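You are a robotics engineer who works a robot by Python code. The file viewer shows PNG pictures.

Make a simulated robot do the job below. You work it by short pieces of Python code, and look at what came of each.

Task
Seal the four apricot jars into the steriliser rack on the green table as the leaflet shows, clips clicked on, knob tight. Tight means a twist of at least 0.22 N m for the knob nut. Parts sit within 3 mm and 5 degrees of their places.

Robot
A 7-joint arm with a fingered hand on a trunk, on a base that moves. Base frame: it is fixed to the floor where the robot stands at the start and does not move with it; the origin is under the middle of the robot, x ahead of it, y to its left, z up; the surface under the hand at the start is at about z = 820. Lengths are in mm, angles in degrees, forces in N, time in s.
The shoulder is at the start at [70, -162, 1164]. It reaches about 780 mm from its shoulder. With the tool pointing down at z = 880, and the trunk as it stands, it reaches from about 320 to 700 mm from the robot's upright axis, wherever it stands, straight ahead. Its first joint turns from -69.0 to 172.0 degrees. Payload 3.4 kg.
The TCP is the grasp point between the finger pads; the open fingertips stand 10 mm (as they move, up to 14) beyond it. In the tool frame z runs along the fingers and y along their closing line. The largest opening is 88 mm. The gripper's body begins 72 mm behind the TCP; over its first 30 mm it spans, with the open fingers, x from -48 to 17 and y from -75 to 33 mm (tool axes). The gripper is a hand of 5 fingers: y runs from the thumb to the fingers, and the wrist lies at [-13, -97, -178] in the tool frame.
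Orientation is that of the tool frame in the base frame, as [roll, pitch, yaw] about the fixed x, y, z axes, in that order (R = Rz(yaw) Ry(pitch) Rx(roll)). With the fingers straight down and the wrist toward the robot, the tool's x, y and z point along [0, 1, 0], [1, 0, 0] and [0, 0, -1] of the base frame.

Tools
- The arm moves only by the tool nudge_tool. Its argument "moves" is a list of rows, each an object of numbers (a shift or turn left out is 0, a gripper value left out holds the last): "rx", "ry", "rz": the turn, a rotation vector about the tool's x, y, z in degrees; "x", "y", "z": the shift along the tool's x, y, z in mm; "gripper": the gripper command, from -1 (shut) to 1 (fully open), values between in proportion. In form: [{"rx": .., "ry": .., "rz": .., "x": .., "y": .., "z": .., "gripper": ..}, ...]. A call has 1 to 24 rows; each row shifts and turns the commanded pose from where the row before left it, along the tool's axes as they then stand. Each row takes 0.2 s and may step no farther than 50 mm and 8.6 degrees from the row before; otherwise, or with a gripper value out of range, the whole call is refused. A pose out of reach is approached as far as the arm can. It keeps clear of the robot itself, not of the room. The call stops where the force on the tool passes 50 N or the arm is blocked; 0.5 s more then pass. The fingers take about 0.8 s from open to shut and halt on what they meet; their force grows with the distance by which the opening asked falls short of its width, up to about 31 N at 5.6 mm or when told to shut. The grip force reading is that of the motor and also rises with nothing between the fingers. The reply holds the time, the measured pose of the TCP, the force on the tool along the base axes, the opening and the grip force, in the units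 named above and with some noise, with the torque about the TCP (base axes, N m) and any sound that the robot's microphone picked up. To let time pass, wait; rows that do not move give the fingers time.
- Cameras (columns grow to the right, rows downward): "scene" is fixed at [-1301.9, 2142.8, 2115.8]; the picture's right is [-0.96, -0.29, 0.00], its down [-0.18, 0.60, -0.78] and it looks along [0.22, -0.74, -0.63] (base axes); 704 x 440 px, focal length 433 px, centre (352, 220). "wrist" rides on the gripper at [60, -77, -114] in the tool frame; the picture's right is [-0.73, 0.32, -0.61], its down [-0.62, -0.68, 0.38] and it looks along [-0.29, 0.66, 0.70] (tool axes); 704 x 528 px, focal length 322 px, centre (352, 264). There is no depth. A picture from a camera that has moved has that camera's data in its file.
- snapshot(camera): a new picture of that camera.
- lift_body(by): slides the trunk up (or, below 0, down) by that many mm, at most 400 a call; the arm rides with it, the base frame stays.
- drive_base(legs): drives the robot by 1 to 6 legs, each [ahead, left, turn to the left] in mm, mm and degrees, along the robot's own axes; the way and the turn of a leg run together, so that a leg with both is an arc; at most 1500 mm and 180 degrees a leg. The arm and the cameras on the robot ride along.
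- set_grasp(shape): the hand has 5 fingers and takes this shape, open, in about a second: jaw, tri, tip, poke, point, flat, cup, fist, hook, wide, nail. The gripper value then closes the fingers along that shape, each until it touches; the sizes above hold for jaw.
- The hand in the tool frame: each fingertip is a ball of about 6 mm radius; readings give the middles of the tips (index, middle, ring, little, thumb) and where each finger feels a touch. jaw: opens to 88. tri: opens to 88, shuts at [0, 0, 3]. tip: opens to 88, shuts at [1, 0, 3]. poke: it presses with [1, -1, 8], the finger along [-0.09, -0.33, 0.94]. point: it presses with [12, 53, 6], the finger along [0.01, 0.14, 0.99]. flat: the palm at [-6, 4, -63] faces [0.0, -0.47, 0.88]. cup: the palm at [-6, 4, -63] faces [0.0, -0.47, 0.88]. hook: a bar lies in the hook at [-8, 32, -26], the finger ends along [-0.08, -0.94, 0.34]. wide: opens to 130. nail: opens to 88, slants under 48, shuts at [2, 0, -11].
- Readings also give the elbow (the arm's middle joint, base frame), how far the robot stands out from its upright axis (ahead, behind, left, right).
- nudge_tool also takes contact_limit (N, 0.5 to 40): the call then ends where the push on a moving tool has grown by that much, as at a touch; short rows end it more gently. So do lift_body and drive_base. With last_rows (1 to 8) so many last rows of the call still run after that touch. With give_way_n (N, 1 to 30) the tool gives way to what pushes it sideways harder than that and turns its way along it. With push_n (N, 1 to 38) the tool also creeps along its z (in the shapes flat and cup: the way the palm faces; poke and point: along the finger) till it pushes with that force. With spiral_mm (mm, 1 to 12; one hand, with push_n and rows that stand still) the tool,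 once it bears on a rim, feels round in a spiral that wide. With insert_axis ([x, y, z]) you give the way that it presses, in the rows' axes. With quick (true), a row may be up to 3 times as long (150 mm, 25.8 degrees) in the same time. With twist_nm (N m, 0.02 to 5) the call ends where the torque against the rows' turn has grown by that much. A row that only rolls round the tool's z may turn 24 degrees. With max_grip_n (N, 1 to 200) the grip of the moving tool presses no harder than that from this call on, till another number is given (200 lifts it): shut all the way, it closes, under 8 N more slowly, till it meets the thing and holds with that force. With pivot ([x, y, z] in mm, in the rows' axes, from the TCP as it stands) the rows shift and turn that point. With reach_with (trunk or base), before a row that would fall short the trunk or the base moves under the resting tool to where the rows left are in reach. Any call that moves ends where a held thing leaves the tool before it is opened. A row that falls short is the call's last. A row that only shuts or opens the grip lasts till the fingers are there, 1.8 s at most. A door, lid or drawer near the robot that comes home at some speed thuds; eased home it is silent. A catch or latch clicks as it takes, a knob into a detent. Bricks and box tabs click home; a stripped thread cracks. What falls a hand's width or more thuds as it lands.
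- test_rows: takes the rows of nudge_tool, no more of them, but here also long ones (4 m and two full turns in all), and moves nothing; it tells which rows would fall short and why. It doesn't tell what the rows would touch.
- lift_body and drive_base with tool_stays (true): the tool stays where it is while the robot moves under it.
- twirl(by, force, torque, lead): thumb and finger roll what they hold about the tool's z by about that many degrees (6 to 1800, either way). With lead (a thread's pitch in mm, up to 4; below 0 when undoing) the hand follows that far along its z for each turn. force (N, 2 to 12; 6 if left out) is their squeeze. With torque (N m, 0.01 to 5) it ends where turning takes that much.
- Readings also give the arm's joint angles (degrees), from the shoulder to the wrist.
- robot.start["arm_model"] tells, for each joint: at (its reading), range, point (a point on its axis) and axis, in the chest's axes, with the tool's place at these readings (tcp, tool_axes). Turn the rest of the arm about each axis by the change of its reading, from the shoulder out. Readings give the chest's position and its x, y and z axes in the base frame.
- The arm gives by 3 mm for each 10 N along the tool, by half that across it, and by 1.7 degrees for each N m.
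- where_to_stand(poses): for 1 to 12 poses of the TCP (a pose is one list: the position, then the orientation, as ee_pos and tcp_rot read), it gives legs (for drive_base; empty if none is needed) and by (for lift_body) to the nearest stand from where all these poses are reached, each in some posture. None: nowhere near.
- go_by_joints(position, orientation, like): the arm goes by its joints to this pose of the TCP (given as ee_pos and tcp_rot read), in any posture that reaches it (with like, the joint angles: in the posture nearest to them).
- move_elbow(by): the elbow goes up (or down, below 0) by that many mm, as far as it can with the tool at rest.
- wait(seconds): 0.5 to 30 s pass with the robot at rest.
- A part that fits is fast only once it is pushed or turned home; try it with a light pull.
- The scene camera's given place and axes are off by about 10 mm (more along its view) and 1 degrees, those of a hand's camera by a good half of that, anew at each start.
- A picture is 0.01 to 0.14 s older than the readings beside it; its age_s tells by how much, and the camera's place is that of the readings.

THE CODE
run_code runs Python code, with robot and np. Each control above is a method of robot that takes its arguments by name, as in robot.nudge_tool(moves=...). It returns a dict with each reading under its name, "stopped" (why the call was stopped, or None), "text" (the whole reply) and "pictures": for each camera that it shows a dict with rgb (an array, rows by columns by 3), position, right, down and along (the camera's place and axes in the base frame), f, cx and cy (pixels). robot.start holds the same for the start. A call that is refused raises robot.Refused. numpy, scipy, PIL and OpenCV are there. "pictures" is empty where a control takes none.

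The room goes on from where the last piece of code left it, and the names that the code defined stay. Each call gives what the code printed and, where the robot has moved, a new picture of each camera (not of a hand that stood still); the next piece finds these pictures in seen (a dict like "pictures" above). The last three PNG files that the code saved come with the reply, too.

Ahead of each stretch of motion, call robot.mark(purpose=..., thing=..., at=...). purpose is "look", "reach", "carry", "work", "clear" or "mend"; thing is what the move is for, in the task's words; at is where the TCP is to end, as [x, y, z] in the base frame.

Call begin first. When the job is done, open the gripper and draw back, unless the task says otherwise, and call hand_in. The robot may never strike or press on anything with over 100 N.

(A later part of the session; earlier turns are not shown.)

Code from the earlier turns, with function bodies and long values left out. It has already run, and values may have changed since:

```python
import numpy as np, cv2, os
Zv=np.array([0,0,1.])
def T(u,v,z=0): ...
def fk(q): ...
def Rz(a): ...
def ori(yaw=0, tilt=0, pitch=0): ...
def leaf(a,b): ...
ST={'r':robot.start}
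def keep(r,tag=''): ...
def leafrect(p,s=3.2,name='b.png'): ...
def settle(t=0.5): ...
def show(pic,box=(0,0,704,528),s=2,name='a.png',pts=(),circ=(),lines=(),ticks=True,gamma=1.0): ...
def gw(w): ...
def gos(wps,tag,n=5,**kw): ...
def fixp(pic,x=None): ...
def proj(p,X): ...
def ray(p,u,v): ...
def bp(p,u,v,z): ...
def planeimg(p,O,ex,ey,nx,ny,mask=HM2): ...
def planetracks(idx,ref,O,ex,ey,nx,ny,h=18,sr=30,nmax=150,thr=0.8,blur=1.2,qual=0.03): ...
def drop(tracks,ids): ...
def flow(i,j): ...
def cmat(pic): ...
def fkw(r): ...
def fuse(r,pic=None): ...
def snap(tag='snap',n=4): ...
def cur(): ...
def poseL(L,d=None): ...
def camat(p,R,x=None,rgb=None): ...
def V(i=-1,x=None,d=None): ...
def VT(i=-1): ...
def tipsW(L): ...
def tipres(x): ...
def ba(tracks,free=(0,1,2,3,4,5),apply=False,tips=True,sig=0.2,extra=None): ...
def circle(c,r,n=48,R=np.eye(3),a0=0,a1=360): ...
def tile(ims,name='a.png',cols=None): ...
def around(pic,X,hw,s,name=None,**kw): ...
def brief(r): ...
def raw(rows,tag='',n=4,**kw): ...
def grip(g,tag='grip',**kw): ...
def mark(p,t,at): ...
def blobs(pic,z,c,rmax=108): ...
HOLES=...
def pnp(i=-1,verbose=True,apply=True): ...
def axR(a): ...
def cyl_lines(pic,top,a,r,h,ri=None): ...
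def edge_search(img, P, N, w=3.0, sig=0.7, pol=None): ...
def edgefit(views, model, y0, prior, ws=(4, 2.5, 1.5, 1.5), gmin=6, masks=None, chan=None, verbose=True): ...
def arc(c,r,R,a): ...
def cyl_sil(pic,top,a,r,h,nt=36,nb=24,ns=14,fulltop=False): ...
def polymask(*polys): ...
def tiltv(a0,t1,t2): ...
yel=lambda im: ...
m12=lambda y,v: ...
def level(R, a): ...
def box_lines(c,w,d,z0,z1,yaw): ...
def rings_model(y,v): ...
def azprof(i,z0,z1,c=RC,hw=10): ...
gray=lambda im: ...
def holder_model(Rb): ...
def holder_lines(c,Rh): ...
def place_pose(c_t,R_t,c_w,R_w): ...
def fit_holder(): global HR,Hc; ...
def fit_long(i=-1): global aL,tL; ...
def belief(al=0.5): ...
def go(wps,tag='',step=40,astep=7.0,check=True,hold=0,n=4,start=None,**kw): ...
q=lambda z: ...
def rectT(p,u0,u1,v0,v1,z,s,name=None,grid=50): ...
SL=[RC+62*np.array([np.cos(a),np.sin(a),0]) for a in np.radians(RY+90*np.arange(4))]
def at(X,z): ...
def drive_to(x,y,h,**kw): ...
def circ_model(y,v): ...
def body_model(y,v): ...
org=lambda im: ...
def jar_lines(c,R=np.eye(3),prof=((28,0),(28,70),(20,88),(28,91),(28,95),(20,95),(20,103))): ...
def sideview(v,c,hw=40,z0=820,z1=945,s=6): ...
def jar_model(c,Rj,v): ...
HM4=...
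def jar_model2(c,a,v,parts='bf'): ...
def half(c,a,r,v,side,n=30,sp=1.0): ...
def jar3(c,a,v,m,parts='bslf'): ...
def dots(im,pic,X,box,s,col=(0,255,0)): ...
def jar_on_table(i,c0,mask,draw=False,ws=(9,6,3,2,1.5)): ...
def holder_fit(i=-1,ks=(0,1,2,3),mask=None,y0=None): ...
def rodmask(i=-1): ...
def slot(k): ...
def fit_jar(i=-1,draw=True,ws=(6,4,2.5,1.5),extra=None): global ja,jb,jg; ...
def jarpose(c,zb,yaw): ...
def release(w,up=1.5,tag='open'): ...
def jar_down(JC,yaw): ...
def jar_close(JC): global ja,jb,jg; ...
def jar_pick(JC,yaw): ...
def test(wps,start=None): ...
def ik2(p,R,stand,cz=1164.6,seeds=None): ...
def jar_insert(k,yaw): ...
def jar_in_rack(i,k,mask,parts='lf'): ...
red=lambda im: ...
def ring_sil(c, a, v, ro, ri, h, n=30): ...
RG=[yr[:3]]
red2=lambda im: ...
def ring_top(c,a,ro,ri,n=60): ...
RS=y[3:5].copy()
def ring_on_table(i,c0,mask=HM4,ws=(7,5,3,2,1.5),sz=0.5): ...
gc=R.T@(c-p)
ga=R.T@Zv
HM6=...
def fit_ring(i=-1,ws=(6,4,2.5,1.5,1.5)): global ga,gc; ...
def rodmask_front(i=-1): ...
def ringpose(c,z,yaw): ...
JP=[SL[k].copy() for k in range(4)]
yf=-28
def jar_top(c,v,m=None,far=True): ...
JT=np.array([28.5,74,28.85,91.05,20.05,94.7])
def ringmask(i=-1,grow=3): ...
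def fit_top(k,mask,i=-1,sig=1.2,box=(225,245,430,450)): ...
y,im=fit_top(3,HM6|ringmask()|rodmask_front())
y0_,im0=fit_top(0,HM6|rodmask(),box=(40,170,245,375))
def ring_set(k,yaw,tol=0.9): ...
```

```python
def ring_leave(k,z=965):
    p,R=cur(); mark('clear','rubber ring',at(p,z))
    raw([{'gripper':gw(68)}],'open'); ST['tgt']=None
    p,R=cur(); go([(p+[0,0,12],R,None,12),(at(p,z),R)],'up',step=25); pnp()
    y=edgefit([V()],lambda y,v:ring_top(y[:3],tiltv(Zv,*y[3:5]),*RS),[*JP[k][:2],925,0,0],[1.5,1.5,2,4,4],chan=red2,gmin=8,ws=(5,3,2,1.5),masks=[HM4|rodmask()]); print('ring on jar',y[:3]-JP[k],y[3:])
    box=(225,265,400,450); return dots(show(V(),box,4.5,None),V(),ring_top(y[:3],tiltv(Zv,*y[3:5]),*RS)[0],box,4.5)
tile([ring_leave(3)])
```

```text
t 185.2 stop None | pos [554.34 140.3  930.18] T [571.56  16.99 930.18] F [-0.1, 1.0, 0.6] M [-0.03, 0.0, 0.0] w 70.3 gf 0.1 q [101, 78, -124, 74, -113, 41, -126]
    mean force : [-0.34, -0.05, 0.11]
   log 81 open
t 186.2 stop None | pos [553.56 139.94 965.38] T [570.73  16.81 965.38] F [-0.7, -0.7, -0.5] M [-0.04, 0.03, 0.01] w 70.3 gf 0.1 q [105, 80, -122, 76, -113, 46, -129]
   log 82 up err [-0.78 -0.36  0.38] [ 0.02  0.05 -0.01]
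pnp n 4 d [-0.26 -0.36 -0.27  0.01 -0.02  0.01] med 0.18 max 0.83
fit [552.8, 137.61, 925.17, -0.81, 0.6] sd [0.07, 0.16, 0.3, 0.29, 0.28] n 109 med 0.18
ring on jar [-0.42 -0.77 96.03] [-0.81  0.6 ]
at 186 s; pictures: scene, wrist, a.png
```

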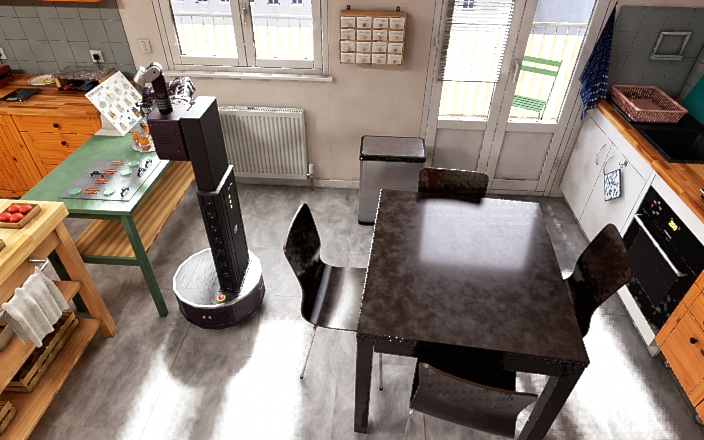

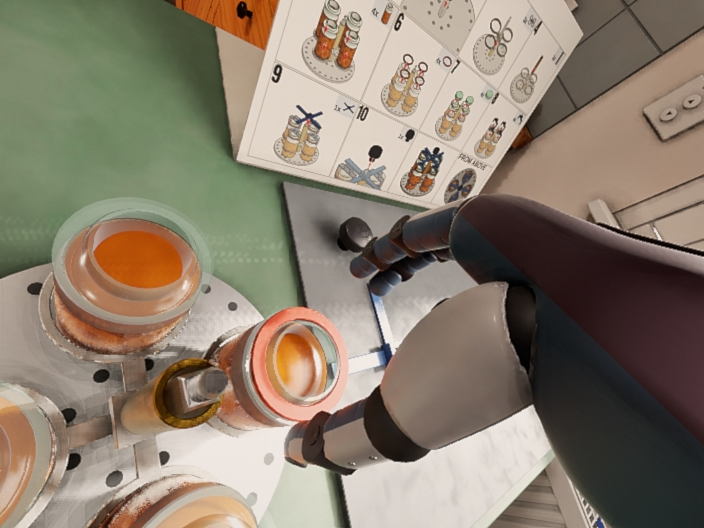

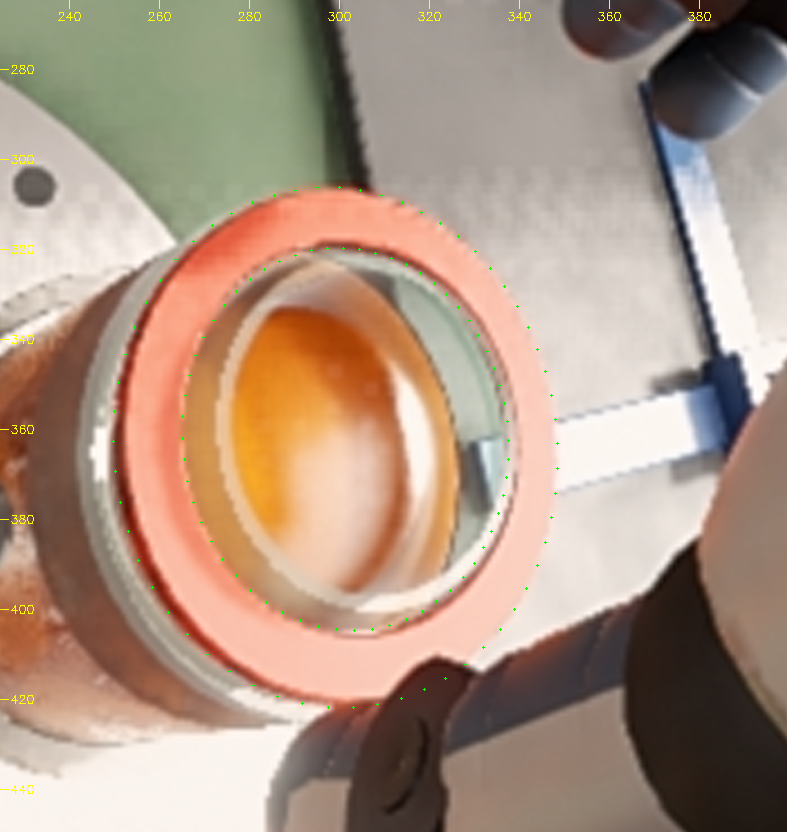

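```python
def ring_reach(c0,yaw,via,w=70):
    global gc,ga
    Rg=ori(yaw,0); mark('reach','rubber ring',at(c0,840))
    go(via+[(at(c0,900)+T(0,-14),Rg,gw(w)),(at(c0,870),Rg)],'over ring',step=44)
    c=ring_on_table(-1,c0); assert np.linalg.norm(c[:2]-c0[:2])<4 and ST['obs'][0][2].sum()>80
    pg=at(c,c[2]+2.6)-0.3*Rg[:,1]
    go([(pg+[0,0,12],Rg),(pg,Rg,None,4)],'at ring',step=12,contact_limit=4)
    c=ring_on_table(-1,c,sz=3); p,R=cur(); gc=R.T@(c-p); ga=R.T@Zv; print('ring in tool',gc,ST['r']['fingertips'])
    box=(240,230,430,450); return dots(show(V(),box,4,None),V(),ring_top(c,Zv,*RS)[0],box,4)
def ring_close():
    assert np.linalg.norm(gc[:2])<3 and 1<gc[2]<4.6,gc
    r=grip(-1,'grip ring',max_grip_n=5); ST['tgt']=None
    return fit_ring()
p,R=cur()
im=ring_reach(RG[1],-46,[(at(p,998),R),(T(610,130,1000),ori(-32,0))])
im2=ring_close(); tile([im,im2])
```

```text
t 189.7 stop None | pos [530.85 549.34 868.27] T [637.17 421.42 868.27] F [-0.3, -0.5, 0.4] M [0.05, 0.01, -0.01] w 72.1 gf 0.1 q [94, 22, -130, 88, -116, 75, -44]
   log 83 over ring err [ 1.73  0.35 -1.73] [0.13 0.1  0.1 ]
fit [529.29, 548.9, 837.68] sd [0.04, 0.09, 0.15] n 105 med 0.31
t 191.3 stop None | pos [528.73 549.14 839.66] T [635.05 421.68 839.66] F [0.3, -0.9, 0.7] M [0.02, 0.03, -0.01] w 72.1 gf 0.0 q [90, 21, -131, 85, -118, 73, -43]
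   log 84 at ring err [-0.36  0.02 -0.62] [0.07 0.19 0.06]
fit [529.41, 549.35, 837.55] sd [0.05, 0.12, 0.17] n 90 med 0.42
ring in tool [0.64 0.33 2.11] [[7.3, 40.5, 3.2], [-7.1, 41.4, 3.3], [-21.0, -6.4, -47.9], [-31.5, -7.2, -52.1], [0.2, -42.4, 3.0]]
t 193.1 stop None | pos [528.52 549.12 839.86] T [634.84 421.71 839.86] F [-0.7, 0.3, -0.8] M [0.02, 0.0, -0.02] w 50.8 gf 5.0 q [90, 21, -131, 85, -118, 73, -43]
    mean force : [0.0, 0.08, 0.16]
    touch : [[6.3, 24.8, 3.9], [-5.7, 24.1, 2.6], None, None, [1.4, -29.5, 2.8]]
   log 85 grip ring
   tips [[7.0, 29.0, 4.1], [-7.1, 27.4, 3.0], [-20.2, -6.0, -49.9], [-30.1, -6.9, -55.0], [-0.3, -34.3, 2.7]]
fit [1.75, -2.28, 2.12, -0.74, 0.96] sd [0.13, 0.17, 0.28, 0.27, 0.25] n 90 med 0.38
ring tool [ 1.75 -2.28  2.12] [  0.65   0.78 -57.29] | world [528.19 551.98 837.74] [ 1.19 -0.18 57.29]
at 193 s; pictures: scene, wrist, a.png
```

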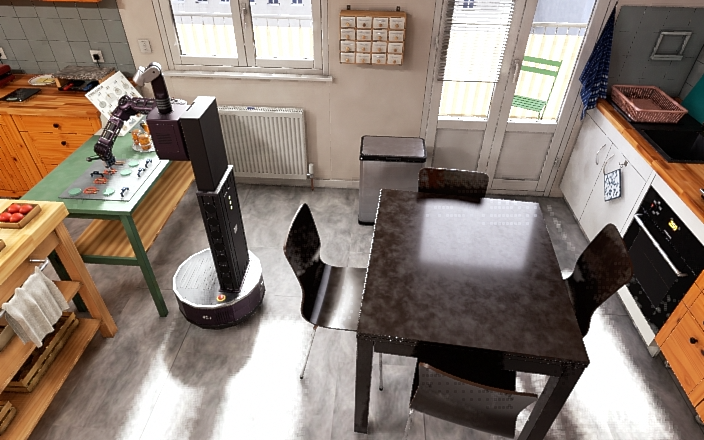

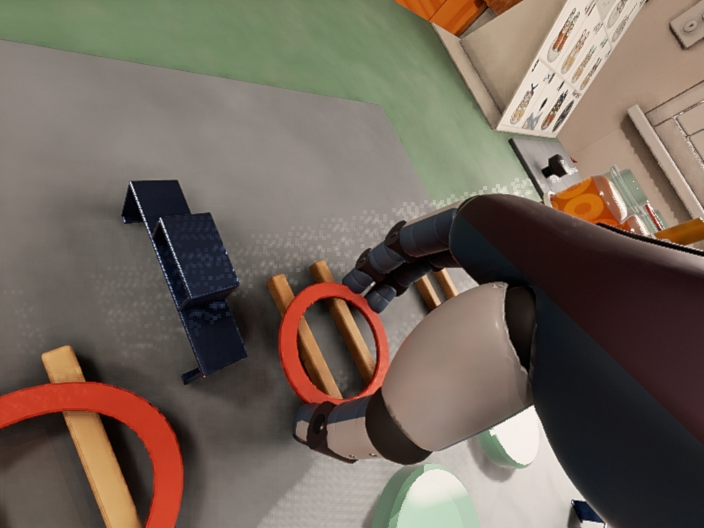

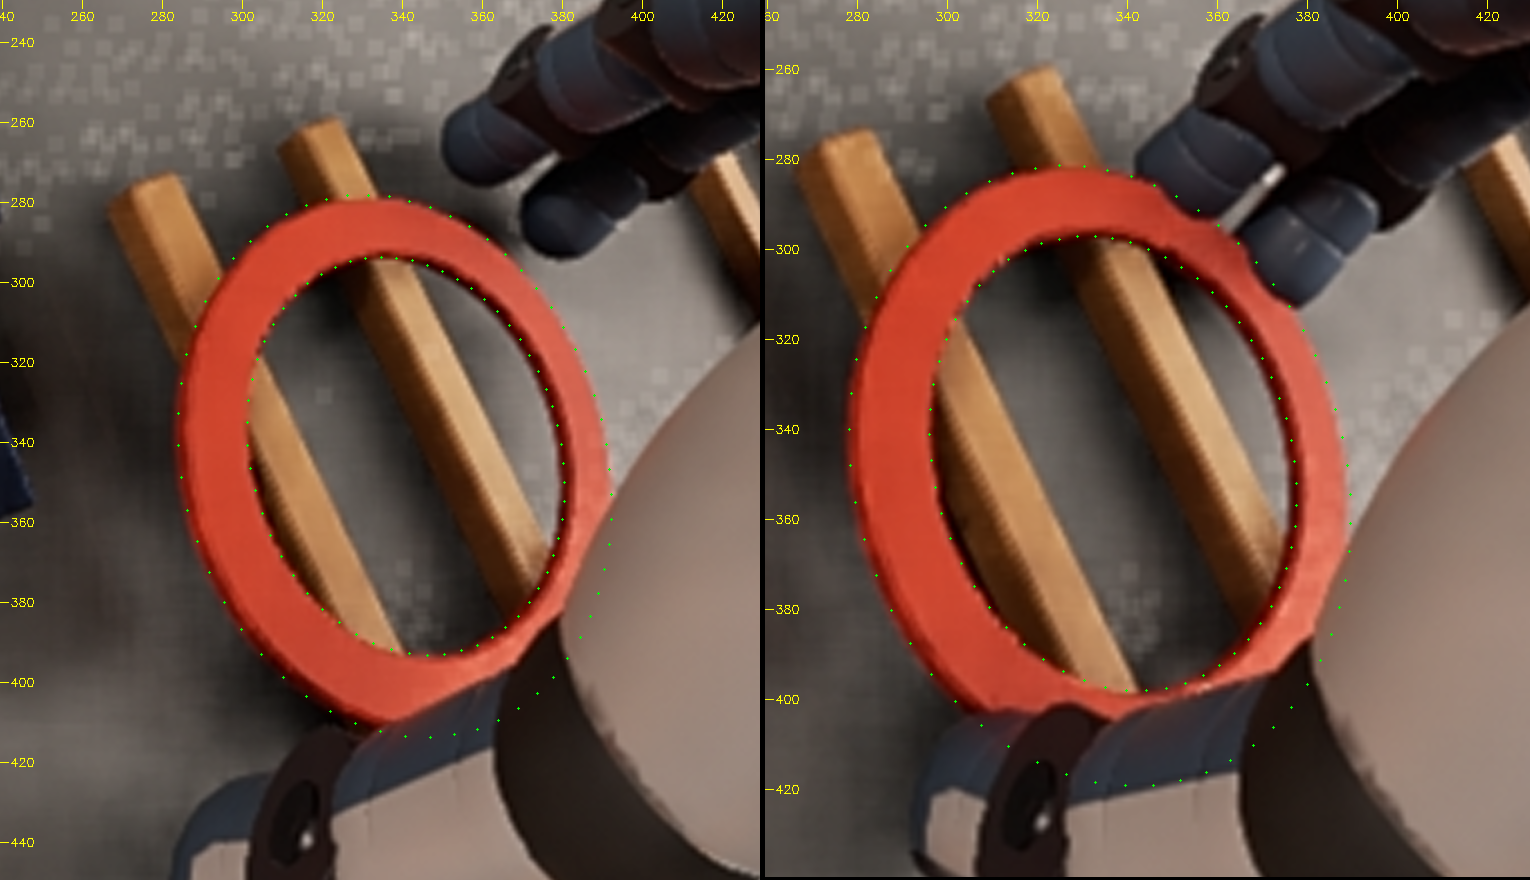

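```python
def ring_carry(k,yaw,via):
    mark('carry','rubber ring',at(JP[k],930))
    p,R=cur()
    go([(p+[0,0,14],R,None,7),(p+[0,-8,70],R)]+via+[ringpose(JP[k],962,yaw),(*ringpose(JP[k],942,yaw),None,12)],'ring over jar',step=40)
    pnp(); im=fit_ring(); y,im2=fit_top(k,HM6|ringmask()|rodmask_front(),sig=0.8); return y,[im,im2]
y,ims=ring_carry(0,-28,[ringpose(T(640,190),965,-34),ringpose(JP[0]+T(4,20),968,-28)]); tile(ims)
```

```text
t 196.8 stop None | pos [591.82 212.75 944.92] T [623.84  79.62 944.92] F [0.8, 1.1, -0.8] M [0.01, 0.02, -0.03] w 50.6 gf 4.8 q [99, 69, -122, 77, -118, 46, -113]
    touch : [[5.7, 24.3, 4.6], [-5.7, 23.9, 2.9], None, None, [0.9, -29.8, 3.0]]
   log 86 ring over jar err [-0.92 -0.54  0.78] [-0.1  -0.33 -0.39]
pnp n 3 d [-0.51 -1.01 -0.4  -0.01  0.01 -0.16] med 0.05 max 0.25
fit [2.37, -2.64, 2.51, -0.06, 0.32] sd [0.13, 0.17, 0.28, 0.28, 0.26] n 91 med 0.24
ring tool [ 2.37 -2.64  2.51] [  0.71   1.1  -57.29] | world [590.18 215.1  941.98] [-0.01  0.01 57.3 ]
fit [591.49, 216.37, 829.74] sd [0.05, 0.07, 0.15] n 74 med 0.24
jar 0 [591.49 216.37 829.74] vs nominal [-0.86 -0.47  0.44]
at 197 s; pictures: scene, wrist, a.png
```

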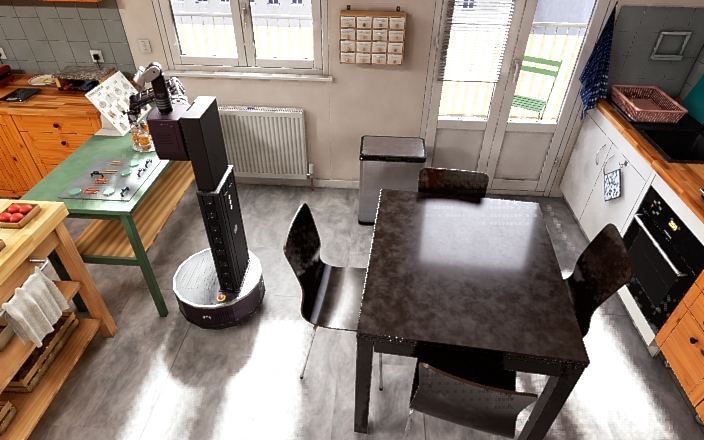

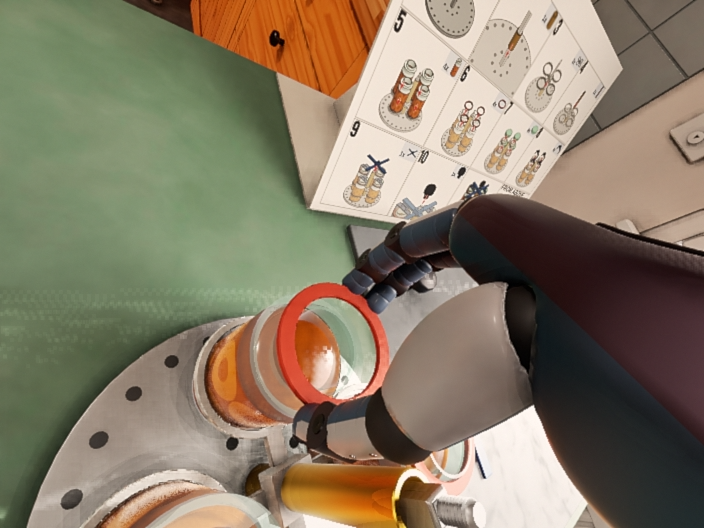

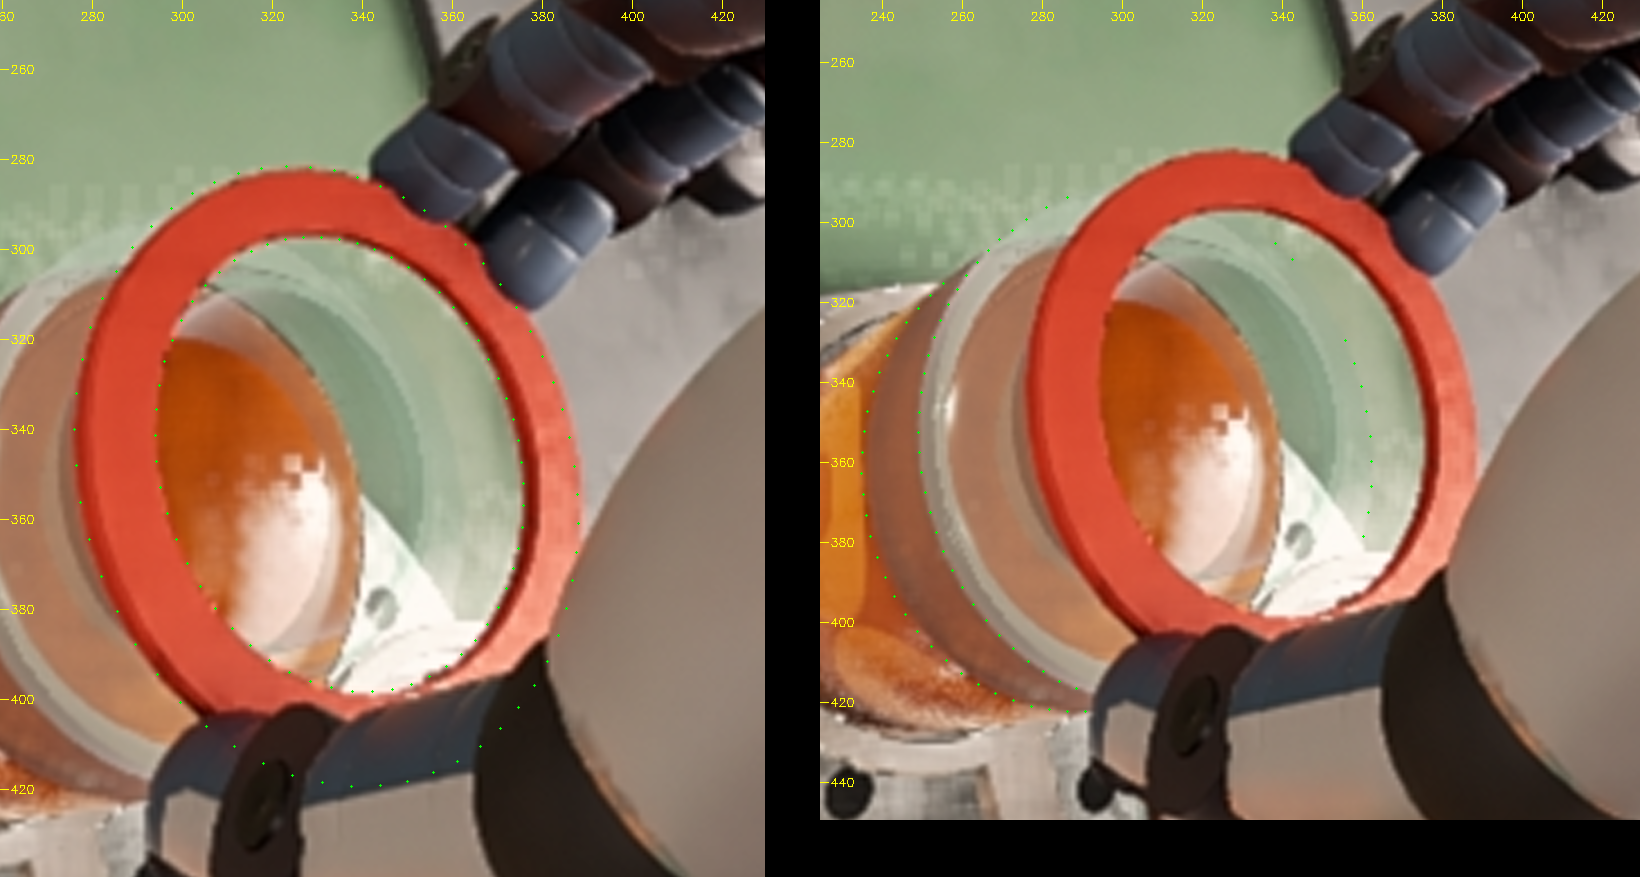

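```python
def blobs(pic,z,c,rmax=108):
    # find the plate's holes in a top view
    s=3.0; xs=np.arange(-rmax,rmax,1/s); Xg,Yg=np.meshgrid(xs+c[0],xs+c[1]); X=np.stack([Xg,Yg,np.full_like(Xg,z)],-1); uv=proj(pic,X).astype(np.float32); uv[((X-pic['position'])@pic['along'])<5]=-10
    g=cv2.remap(cv2.cvtColor(pic['rgb'],cv2.COLOR_RGB2GRAY).astype(np.float32),uv[...,0],uv[...,1],cv2.INTER_LINEAR)+1
    bg=cv2.morphologyEx(g,cv2.MORPH_CLOSE,cv2.getStructuringElement(cv2.MORPH_ELLIPSE,(33,33))); dd=(bg-g)/bg; out=[]
    for h in HOLES:
        a,b=((h[:2]-c[:2]+rmax)*s).astype(int); w=24; sub=dd[b-w:b+w+1,a-w:a+w+1]; u=uv[b-w:b+w+1,a-w:a+w+1]
        pk=np.median(sub[w-4:w+5,w-4:w+5])
        if pk<0.12: continue
        n,lab=cv2.connectedComponents((sub>pk*0.55).astype(np.uint8)); l=lab[w,w]
        if l==0: continue
        m=lab==l; um=u[m]
        if um.min()<2 or um[:,0].max()>701 or um[:,1].max()>525: continue
        wgt=np.clip(sub/pk-0.3,0,0.4)*cv2.dilate(m.astype(np.uint8),np.ones((3,3),np.uint8)); P=X[b-w:b+w+1,a-w:a+w+1,:2].reshape(-1,2); wv=wgt.ravel()
        mu=(P*wv[:,None]).sum(0)/wv.sum(); C=((P-mu).T*wv)@(P-mu)/wv.sum(); ev=2*np.sqrt(np.linalg.eigvalsh(C))
        if ev[0]<3.2 or ev[1]>4.1 or ev[1]/ev[0]>1.11: continue
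        out.append((proj(pic,np.r_[mu,z]),mu,ev))
    return out
for i in (11,45,71,78): pnp(i,apply=False)
pnp(); y,im=fit_top(0,HM6|ringmask()|rodmask_front(),sig=0.8); JP[0][:2]=y[:2]
tile([ring_set(0,-28)])
```

```text
pnp n 29 d [ 0.44 -0.04  0.05  0.06  0.   -0.08] med 0.05 max 0.24
pnp n 7 d [-0.31 -0.51 -0.29 -0.04  0.01 -0.11] med 0.03 max 0.12
pnp n 5 d [-0.88 -0.41  0.62 -0.01 -0.02  0.02] med 0.05 max 0.1
pnp n 4 d [-0.11 -0.93  0.5  -0.02 -0.02  0.05] med 0.08 max 0.11
pnp n 6 d [-0.43 -0.9  -0.28 -0.01  0.02 -0.1 ] med 0.09 max 0.4
fit [591.58, 216.45, 829.82] sd [0.05, 0.07, 0.15] n 74 med 0.25
jar 0 [591.58 216.45 829.82] vs nominal [-0.78 -0.39  0.52]
t 197.5 stop None | pos [592.67 213.43 938.66] T [624.82  80.1  938.66] F [0.5, -0.3, 0.1] M [0.01, 0.03, -0.01] w 50.6 gf 5.1 q [98, 69, -122, 76, -118, 45, -113]
    touch : [[6.3, 24.3, 3.9], [-6.7, 24.7, 3.9], None, None, [0.8, -29.2, 3.2]]
   log 87 centre err [-0.07  0.32  0.63] [0.03 0.11 0.09]
pnp n 5 d [-0.15 -0.57  0.21 -0.04  0.01 -0.01] med 0.12 max 0.17
fit [2.26, -2.46, 2.78, -0.25, -0.23] sd [0.14, 0.18, 0.3, 0.28, 0.27] n 91 med 0.25
ring tool [ 2.26 -2.46  2.78] [  0.96   0.87 -57.29] | world [591.46 216.02 936.08] [ 0.03  0.34 57.3 ]
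offset [ -0.12  -0.43 106.48]
t 199.6 stop stopped in row 8: the force on the tool changed by as much as was asked; the commanded pose now lies on the row's line, as far along as the tool got | pos [592.46 214.24 930.7 ] T [624.78  80.93 930.7 ] F [0.9, -0.3, 0.5] M [-0.01, -0.02, 0.03] w 50.6 gf 5.2 q [97, 68, -122, 75, -119, 44, -112]
    mean force : [1.05, -0.27, 3.07]
    touch : [[6.1, 23.9, 3.5], [-6.4, 23.8, 3.3], None, None, [1.0, -30.2, 3.1]]
    stopped in row 8 : the force on the tool changed by as much as was asked; the commanded pose now lies on the row's line, as far along as the tool got
   log 88 ring down err [-0.17  0.96  1.92] [-0.34 -0.06  0.13]
pnp n 5 d [ 0.18 -1.02  0.19 -0.04  0.   -0.03] med 0.1 max 0.12
fit [1.61, -1.82, 3.66, -2.4, -2.15] sd [0.12, 0.17, 0.27, 0.28, 0.29] n 90 med 0.35
ring tool [ 1.61 -1.82  3.66] [  3.35  -1.29 -57.19] | world [591.87 215.49 927.21] [-0.84  3.5  57.19]
offset [ 0.29 -0.96 97.62]
at 200 s; pictures: scene, wrist, a.png
```

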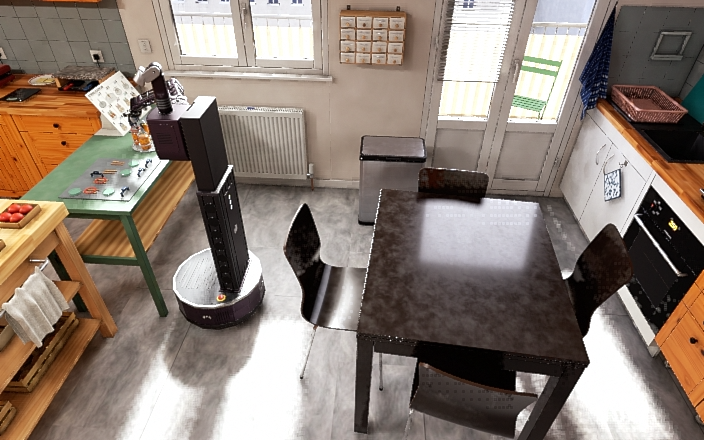

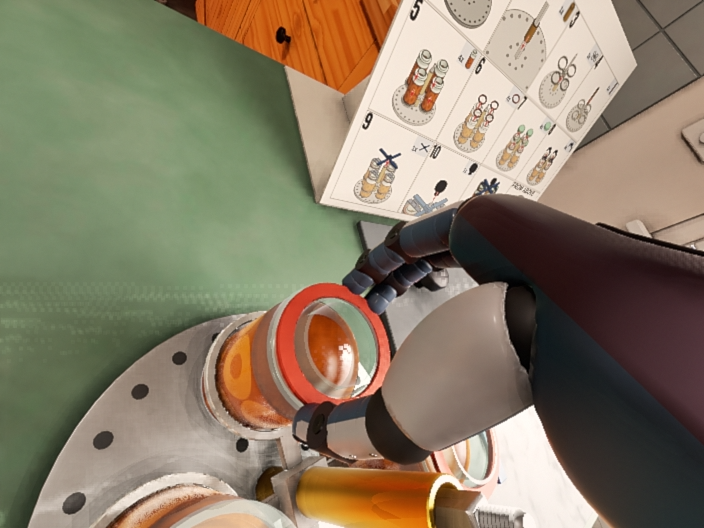

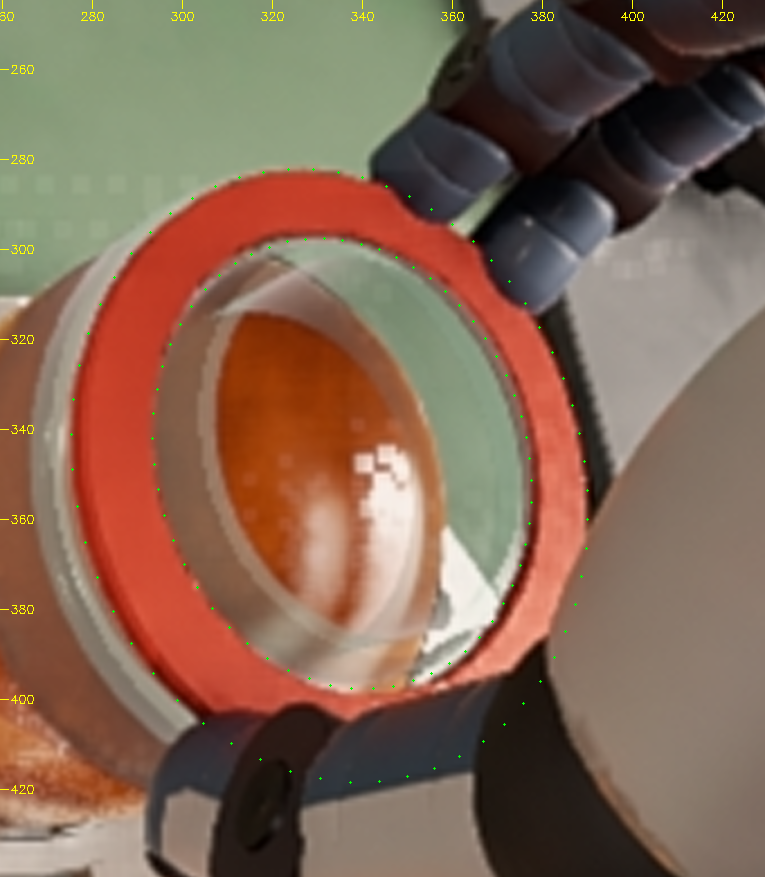

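```python
im0=ring_leave(0)
p,R=cur()
im=ring_reach(RG[3],-45,[(T(640,150,975),ori(-28,0))])
im2=ring_close(); tile([im0,im,im2])
```

```text
t 200.9 stop None | pos [592.39 214.18 930.31] T [624.7   80.89 930.31] F [-0.2, 0.1, -0.2] M [0.01, -0.03, 0.03] w 71.1 gf 0.1 q [97, 68, -122, 75, -119, 44, -112]
    mean force : [0.08, -0.11, 0.13]
   log 89 open
t 202.1 stop None | pos [592.38 213.1  964.73] T [624.46  79.83 964.73] F [0.1, 0.2, -0.2] M [0.01, -0.01, 0.02] w 71.1 gf 0.1 q [102, 70, -120, 78, -117, 49, -116]
   log 90 up err [-0.01 -1.08 -0.27] [ 0.02 -0.01 -0.03]
pnp n 5 d [ 0.14 -0.58  0.01 -0.02 -0.   -0.02] med 0.1 max 0.24
fit [591.74, 215.02, 924.84, -0.08, 0.95] sd [0.08, 0.16, 0.32, 0.32, 0.33] n 110 med 0.41
ring on jar [ 0.16 -1.43 95.24] [-0.08  0.95]
t 205.6 stop None | pos [494.83 736.9  868.75] T [642.6  612.33 868.75] F [0.4, 0.0, 0.1] M [0.03, -0.03, 0.01] w 72.4 gf 0.0 q [88, -9, -127, 60, -102, 81, -46]
   log 91 over ring err [ 0.97  2.27 -1.25] [-0.26  0.01 -0.1 ]
fit [495.07, 735.49, 837.74] sd [0.04, 0.1, 0.15] n 108 med 0.27
t 207.3 stop None | pos [495.95 736.85 839.59] T [643.68 612.04 839.59] F [-0.3, -0.2, -0.1] M [0.0, -0.02, -0.03] w 72.4 gf 0.0 q [83, -10, -127, 55, -105, 80, -48]
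   log 92 at ring err [ 1.1   1.15 -0.75] [-0.28 -0.01 -0.13]
fit [495.06, 735.78, 837.5] sd [0.06, 0.14, 0.2] n 81 med 0.45
ring in tool [-1.39  0.12  2.1 ] [[6.1, 40.1, 3.1], [-7.0, 40.7, 3.1], [-20.9, -6.0, -46.4], [-30.5, -6.3, -51.6], [0.0, -42.3, 2.6]]
t 208.9 stop None | pos [495.96 736.95 839.88] T [643.71 612.14 839.88] F [0.8, 0.0, -0.5] M [0.02, -0.01, 0.01] w 55.0 gf 0.1 q [83, -10, -127, 55, -105, 80, -48]
    mean force : [0.1, 0.08, 0.16]
    touch : [[8.1, 22.7, 4.0], None, None, None, None]
   log 93 grip ring
   tips [[6.2, 28.3, 3.9], [-6.9, 31.1, 3.3], [-20.9, -6.0, -46.4], [-30.5, -6.3, -51.6], [0.1, -36.8, 3.7]]
fit [-1.05, -3.01, 1.91, -1.54, 0.5] sd [0.17, 0.25, 0.4, 0.32, 0.3] n 82 med 0.35
ring tool [-1.05 -3.01  1.91] [  1.35   0.7  -57.28] | world [493.1  738.34 837.97] [ 1.42  0.72 57.28]
at 209 s; pictures: scene, wrist
```

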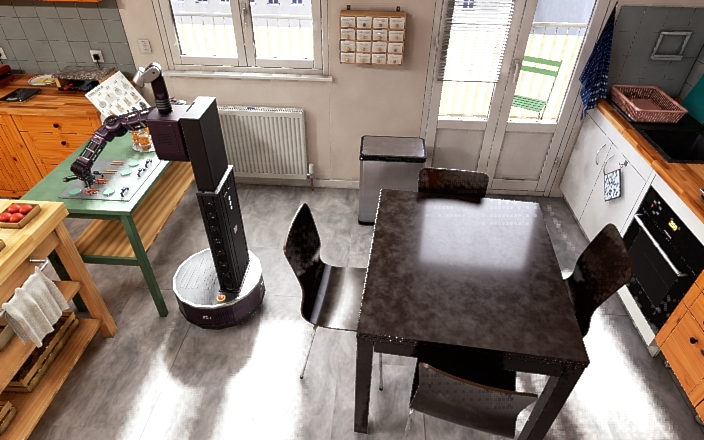

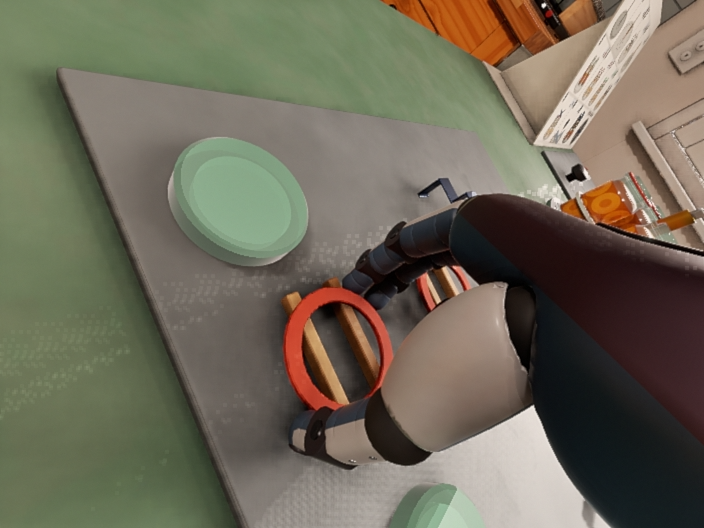

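```python
r=raw([{'gripper':-1.0},{'x':0.0},{'x':0.0},{'x':0.0}],'grip more',max_grip_n=5); print(r['fingertips'])
tile([im0,fit_ring()])
```

```text
t 209.9 stop None | pos [496.03 736.69 839.96] T [643.72 611.86 839.96] F [0.4, -1.3, 0.1] M [-0.01, -0.02, -0.01] w 49.8 gf 5.1 q [83, -10, -127, 55, -105, 80, -48]
    mean force : [0.44, -0.54, 0.04]
    touch : [[6.8, 23.2, 4.1], [-6.1, 24.3, 2.9], None, None, [-0.3, -30.7, 2.6]]
   log 94 grip more
[[7.5, 26.2, 4.5], [-7.1, 27.8, 3.3], [-20.7, -6.4, -52.1], [-29.5, -6.1, -56.4], [-1.4, -36.0, 2.9]]
fit [-1.57, -3.44, 1.73, 1.25, 0.05] sd [0.21, 0.34, 0.53, 0.32, 0.39] n 77 med 0.49
ring tool [-1.57 -3.44  1.73] [  0.1    0.76 -57.29] | world [492.49 738.   838.22] [ 0.57 -0.2  57.3 ]
at 210 s; pictures: scene, wrist, a.png
```

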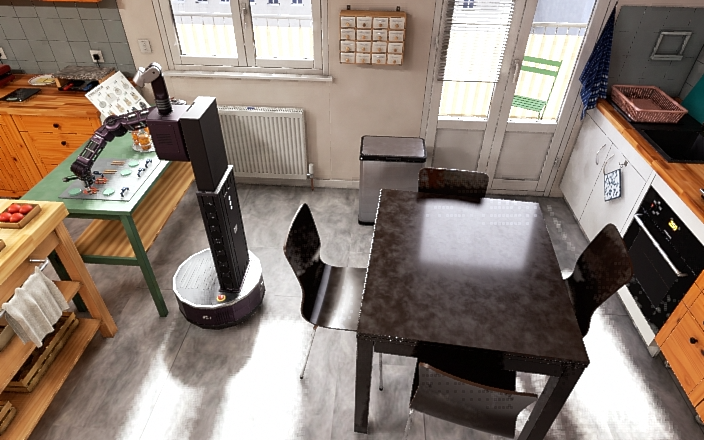

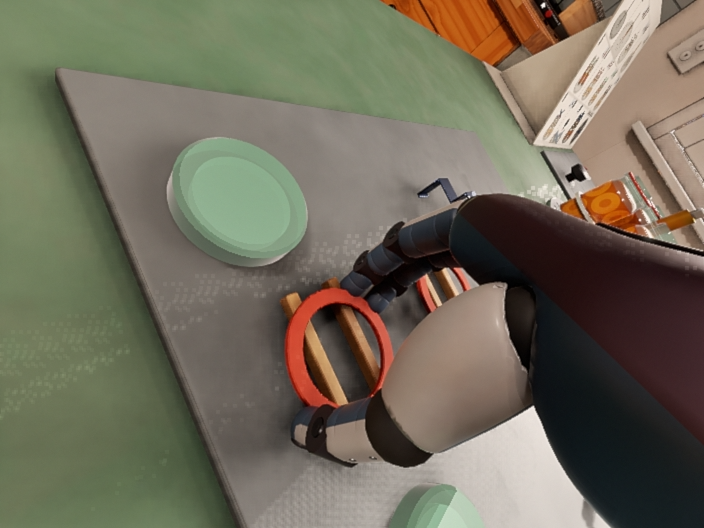

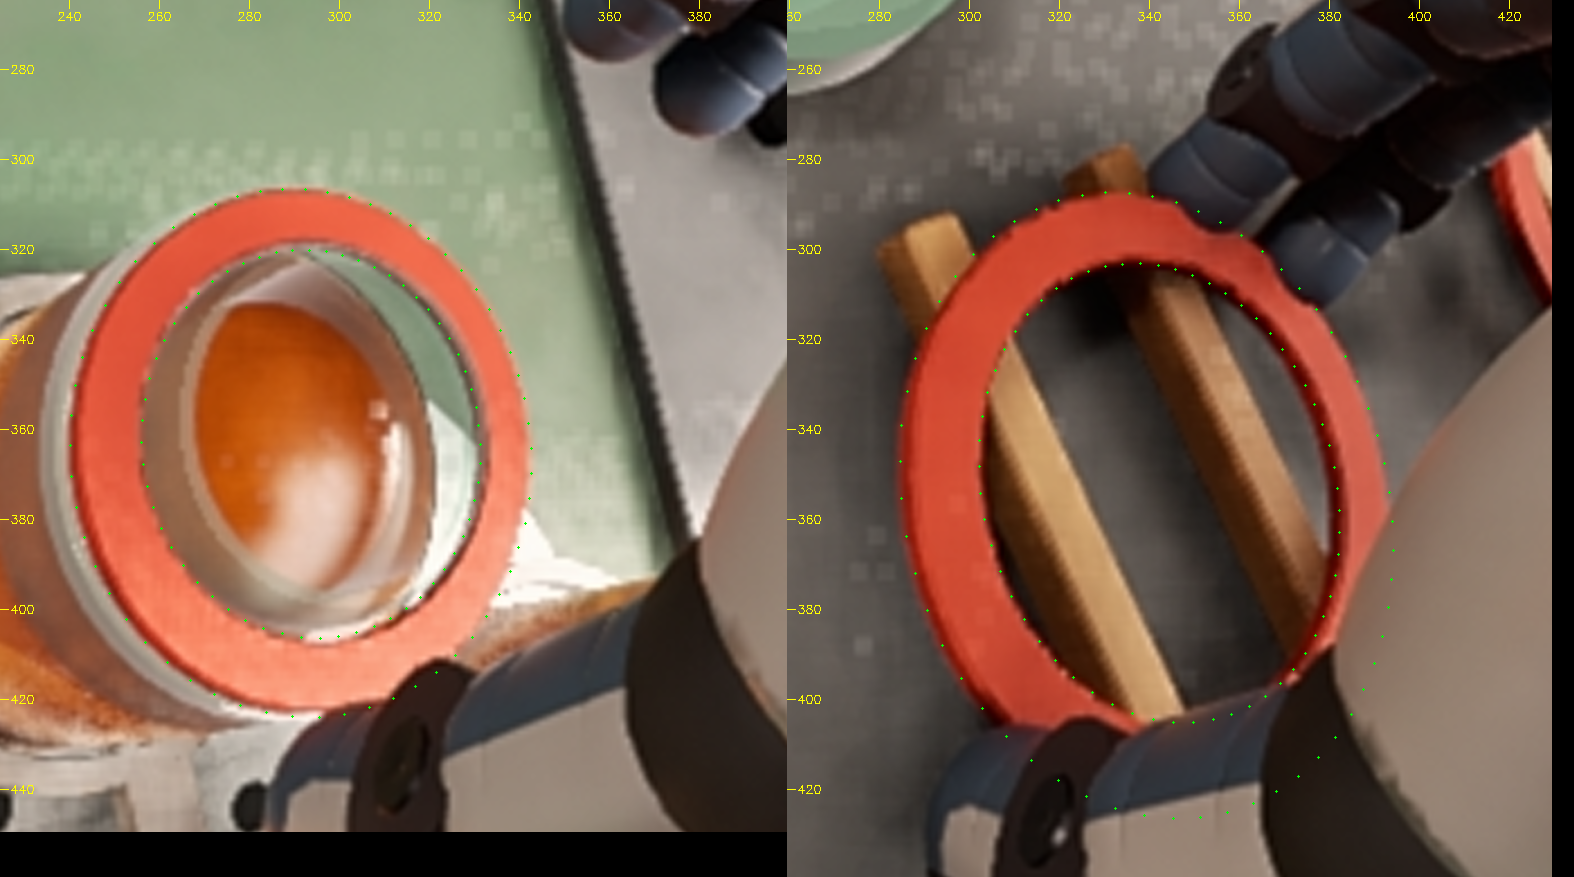

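```python
def ring_carry(k,yaw,via,ylift=None):
    mark('carry','rubber ring',at(JP[k],930))
    p,R=cur(); R2=R if ylift is None else Rz(ylift)@R
    go([(p+[0,0,14],R,None,7),(p+[0,-8,65],R2)]+via+[(*ringpose(JP[k],942,yaw),None,12)],'ring over jar',step=44)
    pnp(); im=fit_ring(); y,im2=fit_top(k,HM6|ringmask()|rodmask_front(),sig=0.8); return y,[im,im2]
y,ims=ring_carry(2,-30,[ringpose(T(560,330),950,-22),ringpose(T(492,160),966,-28),ringpose(JP[2]+T(-5,10),963,-30)],ylift=8); tile(ims)
```

```text
t 215.1 stop None | pos [479.67 174.04 940.91] T [505.97  66.1  940.91] F [0.1, 1.1, 0.2] M [0.0, 0.02, 0.02] w 49.0 gf 5.2 q [106, 93, -123, 101, -130, 54, -112]
    touch : [[6.6, 22.3, 3.6], [-6.6, 23.8, 3.0], None, None, [-0.5, -30.6, 2.9]]
   log 95 ring over jar err [ 0.78 -1.98 -2.87] [0.58 0.1  0.02]
pnp n 5 d [-0.89 -0.72  0.11 -0.01  0.02 -0.08] med 0.05 max 0.27
fit [-1.92, -2.94, 3.03, 0.1, -0.77] sd [0.19, 0.28, 0.44, 0.31, 0.37] n 75 med 0.26
ring tool [-1.92 -2.94  3.03] [ -0.    -0.01 -57.3 ] | world [475.3  173.15 937.96] [-0.59 -0.27 57.3 ]
fit [475.22, 176.0, 829.73] sd [0.05, 0.07, 0.16] n 74 med 0.29
jar 2 [475.22 176.   829.73] vs nominal [ 0.07 -0.36  0.43]
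at 215 s; pictures: scene, wrist, a.png
```

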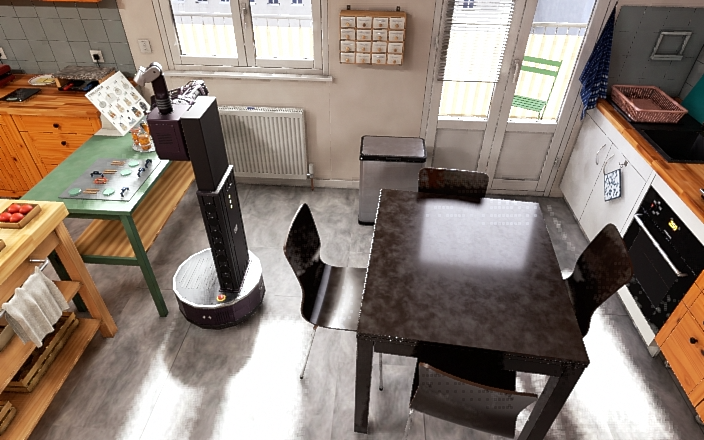

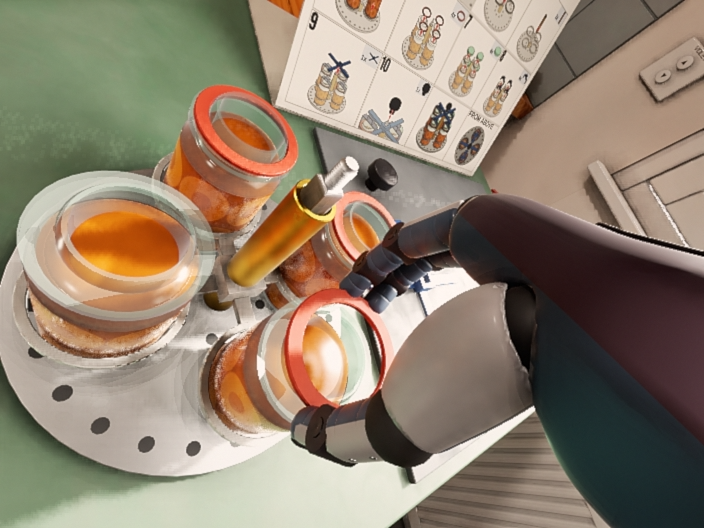

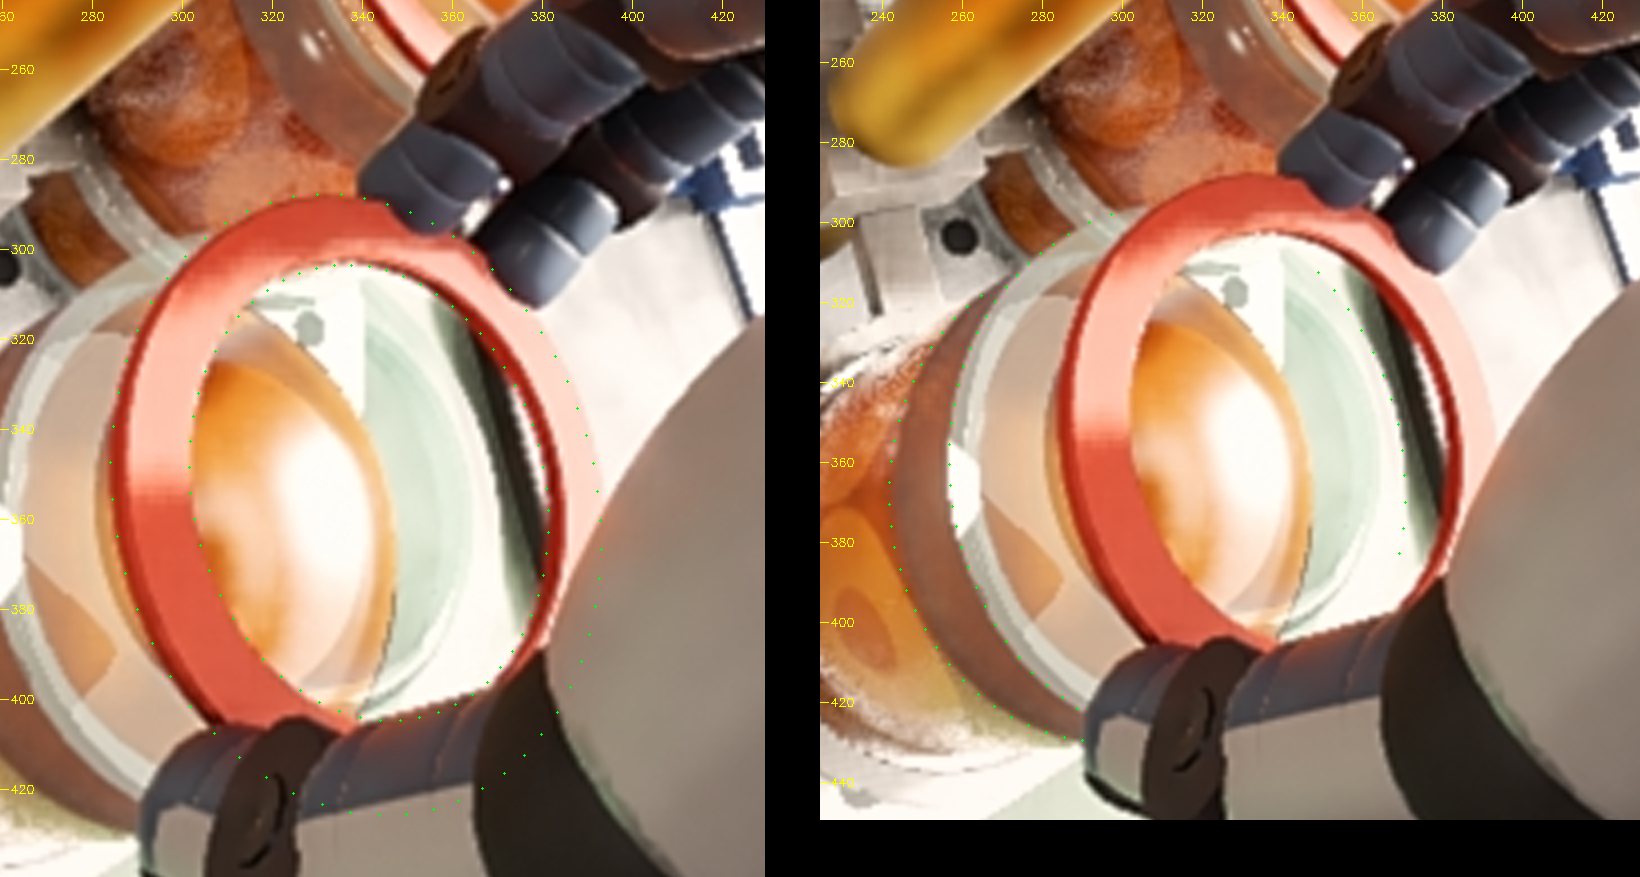

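```python
JP[2][:2]=y[:2]
y1_,_=fit_top(1,HM6|rodmask()); JP[1][:2]=y1_[:2]
tile([ring_set(2,-30)])
```

```text
fit [513.78, 254.84, 829.7] sd [0.03, 0.02, 0.08] n 121 med 0.23
jar 1 [513.78 254.84 829.7 ] vs nominal [ 0.27 -0.37  0.4 ]
t 215.7 stop None | pos [480.25 175.68 937.43] T [506.89  67.57 937.43] F [0.3, 0.9, 0.3] M [0.02, -0.01, -0.01] w 49.0 gf 4.9 q [106, 92, -123, 100, -130, 54, -111]
    touch : [[7.0, 22.0, 4.7], [-5.6, 24.0, 3.0], None, None, [-1.0, -30.2, 3.1]]
   log 96 centre err [ 1.53 -0.51 -1.09] [ 0.12 -0.04  0.  ]
pnp n 6 d [-0.67 -0.38  0.02 -0.01  0.01 -0.1 ] med 0.11 max 0.32
fit [-1.96, -2.84, 3.34, 0.46, -0.12] sd [0.2, 0.3, 0.48, 0.31, 0.37] n 77 med 0.23
ring tool [-1.96 -2.84  3.34] [ -0.46  -0.13 -57.3 ] | world [476.15 175.04 934.11] [-0.37 -0.44 57.3 ]
offset [  0.93  -0.96 104.81]
t 217.6 stop stopped in row 7: the force on the tool changed by as much as was asked; the commanded pose now lies on the row's line, as far along as the tool got | pos [478.99 176.59 930.64] T [505.85  68.73 930.64] F [1.5, -0.2, 1.1] M [0.02, 0.01, -0.02] w 49.1 gf 5.0 q [104, 91, -124, 100, -131, 53, -110]
    mean force : [0.95, 0.48, 2.21]
    touch : [[6.8, 23.2, 4.3], [-5.7, 23.9, 4.3], None, None, [-1.2, -30.7, 2.7]]
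    stopped in row 7 : the force on the tool changed by as much as was asked; the commanded pose now lies on the row's line, as far along as the tool got
   log 97 ring down err [0.31 0.29 1.32] [-0.06 -0.14 -0.03]
pnp n 5 d [-0.16 -0.54  0.1  -0.01  0.02 -0.03] med 0.07 max 0.43
fit [-2.62, -2.23, 3.61, -3.7, -1.16] sd [0.2, 0.32, 0.51, 0.36, 0.4] n 72 med 0.25
ring tool [-2.62 -2.23  3.61] [  3.23  -1.29 -57.19] | world [475.56 174.87 927.15] [ 0.72  3.84 57.17]
offset [ 0.35 -1.13 97.85]
at 218 s; pictures: scene, wrist, a.png
```

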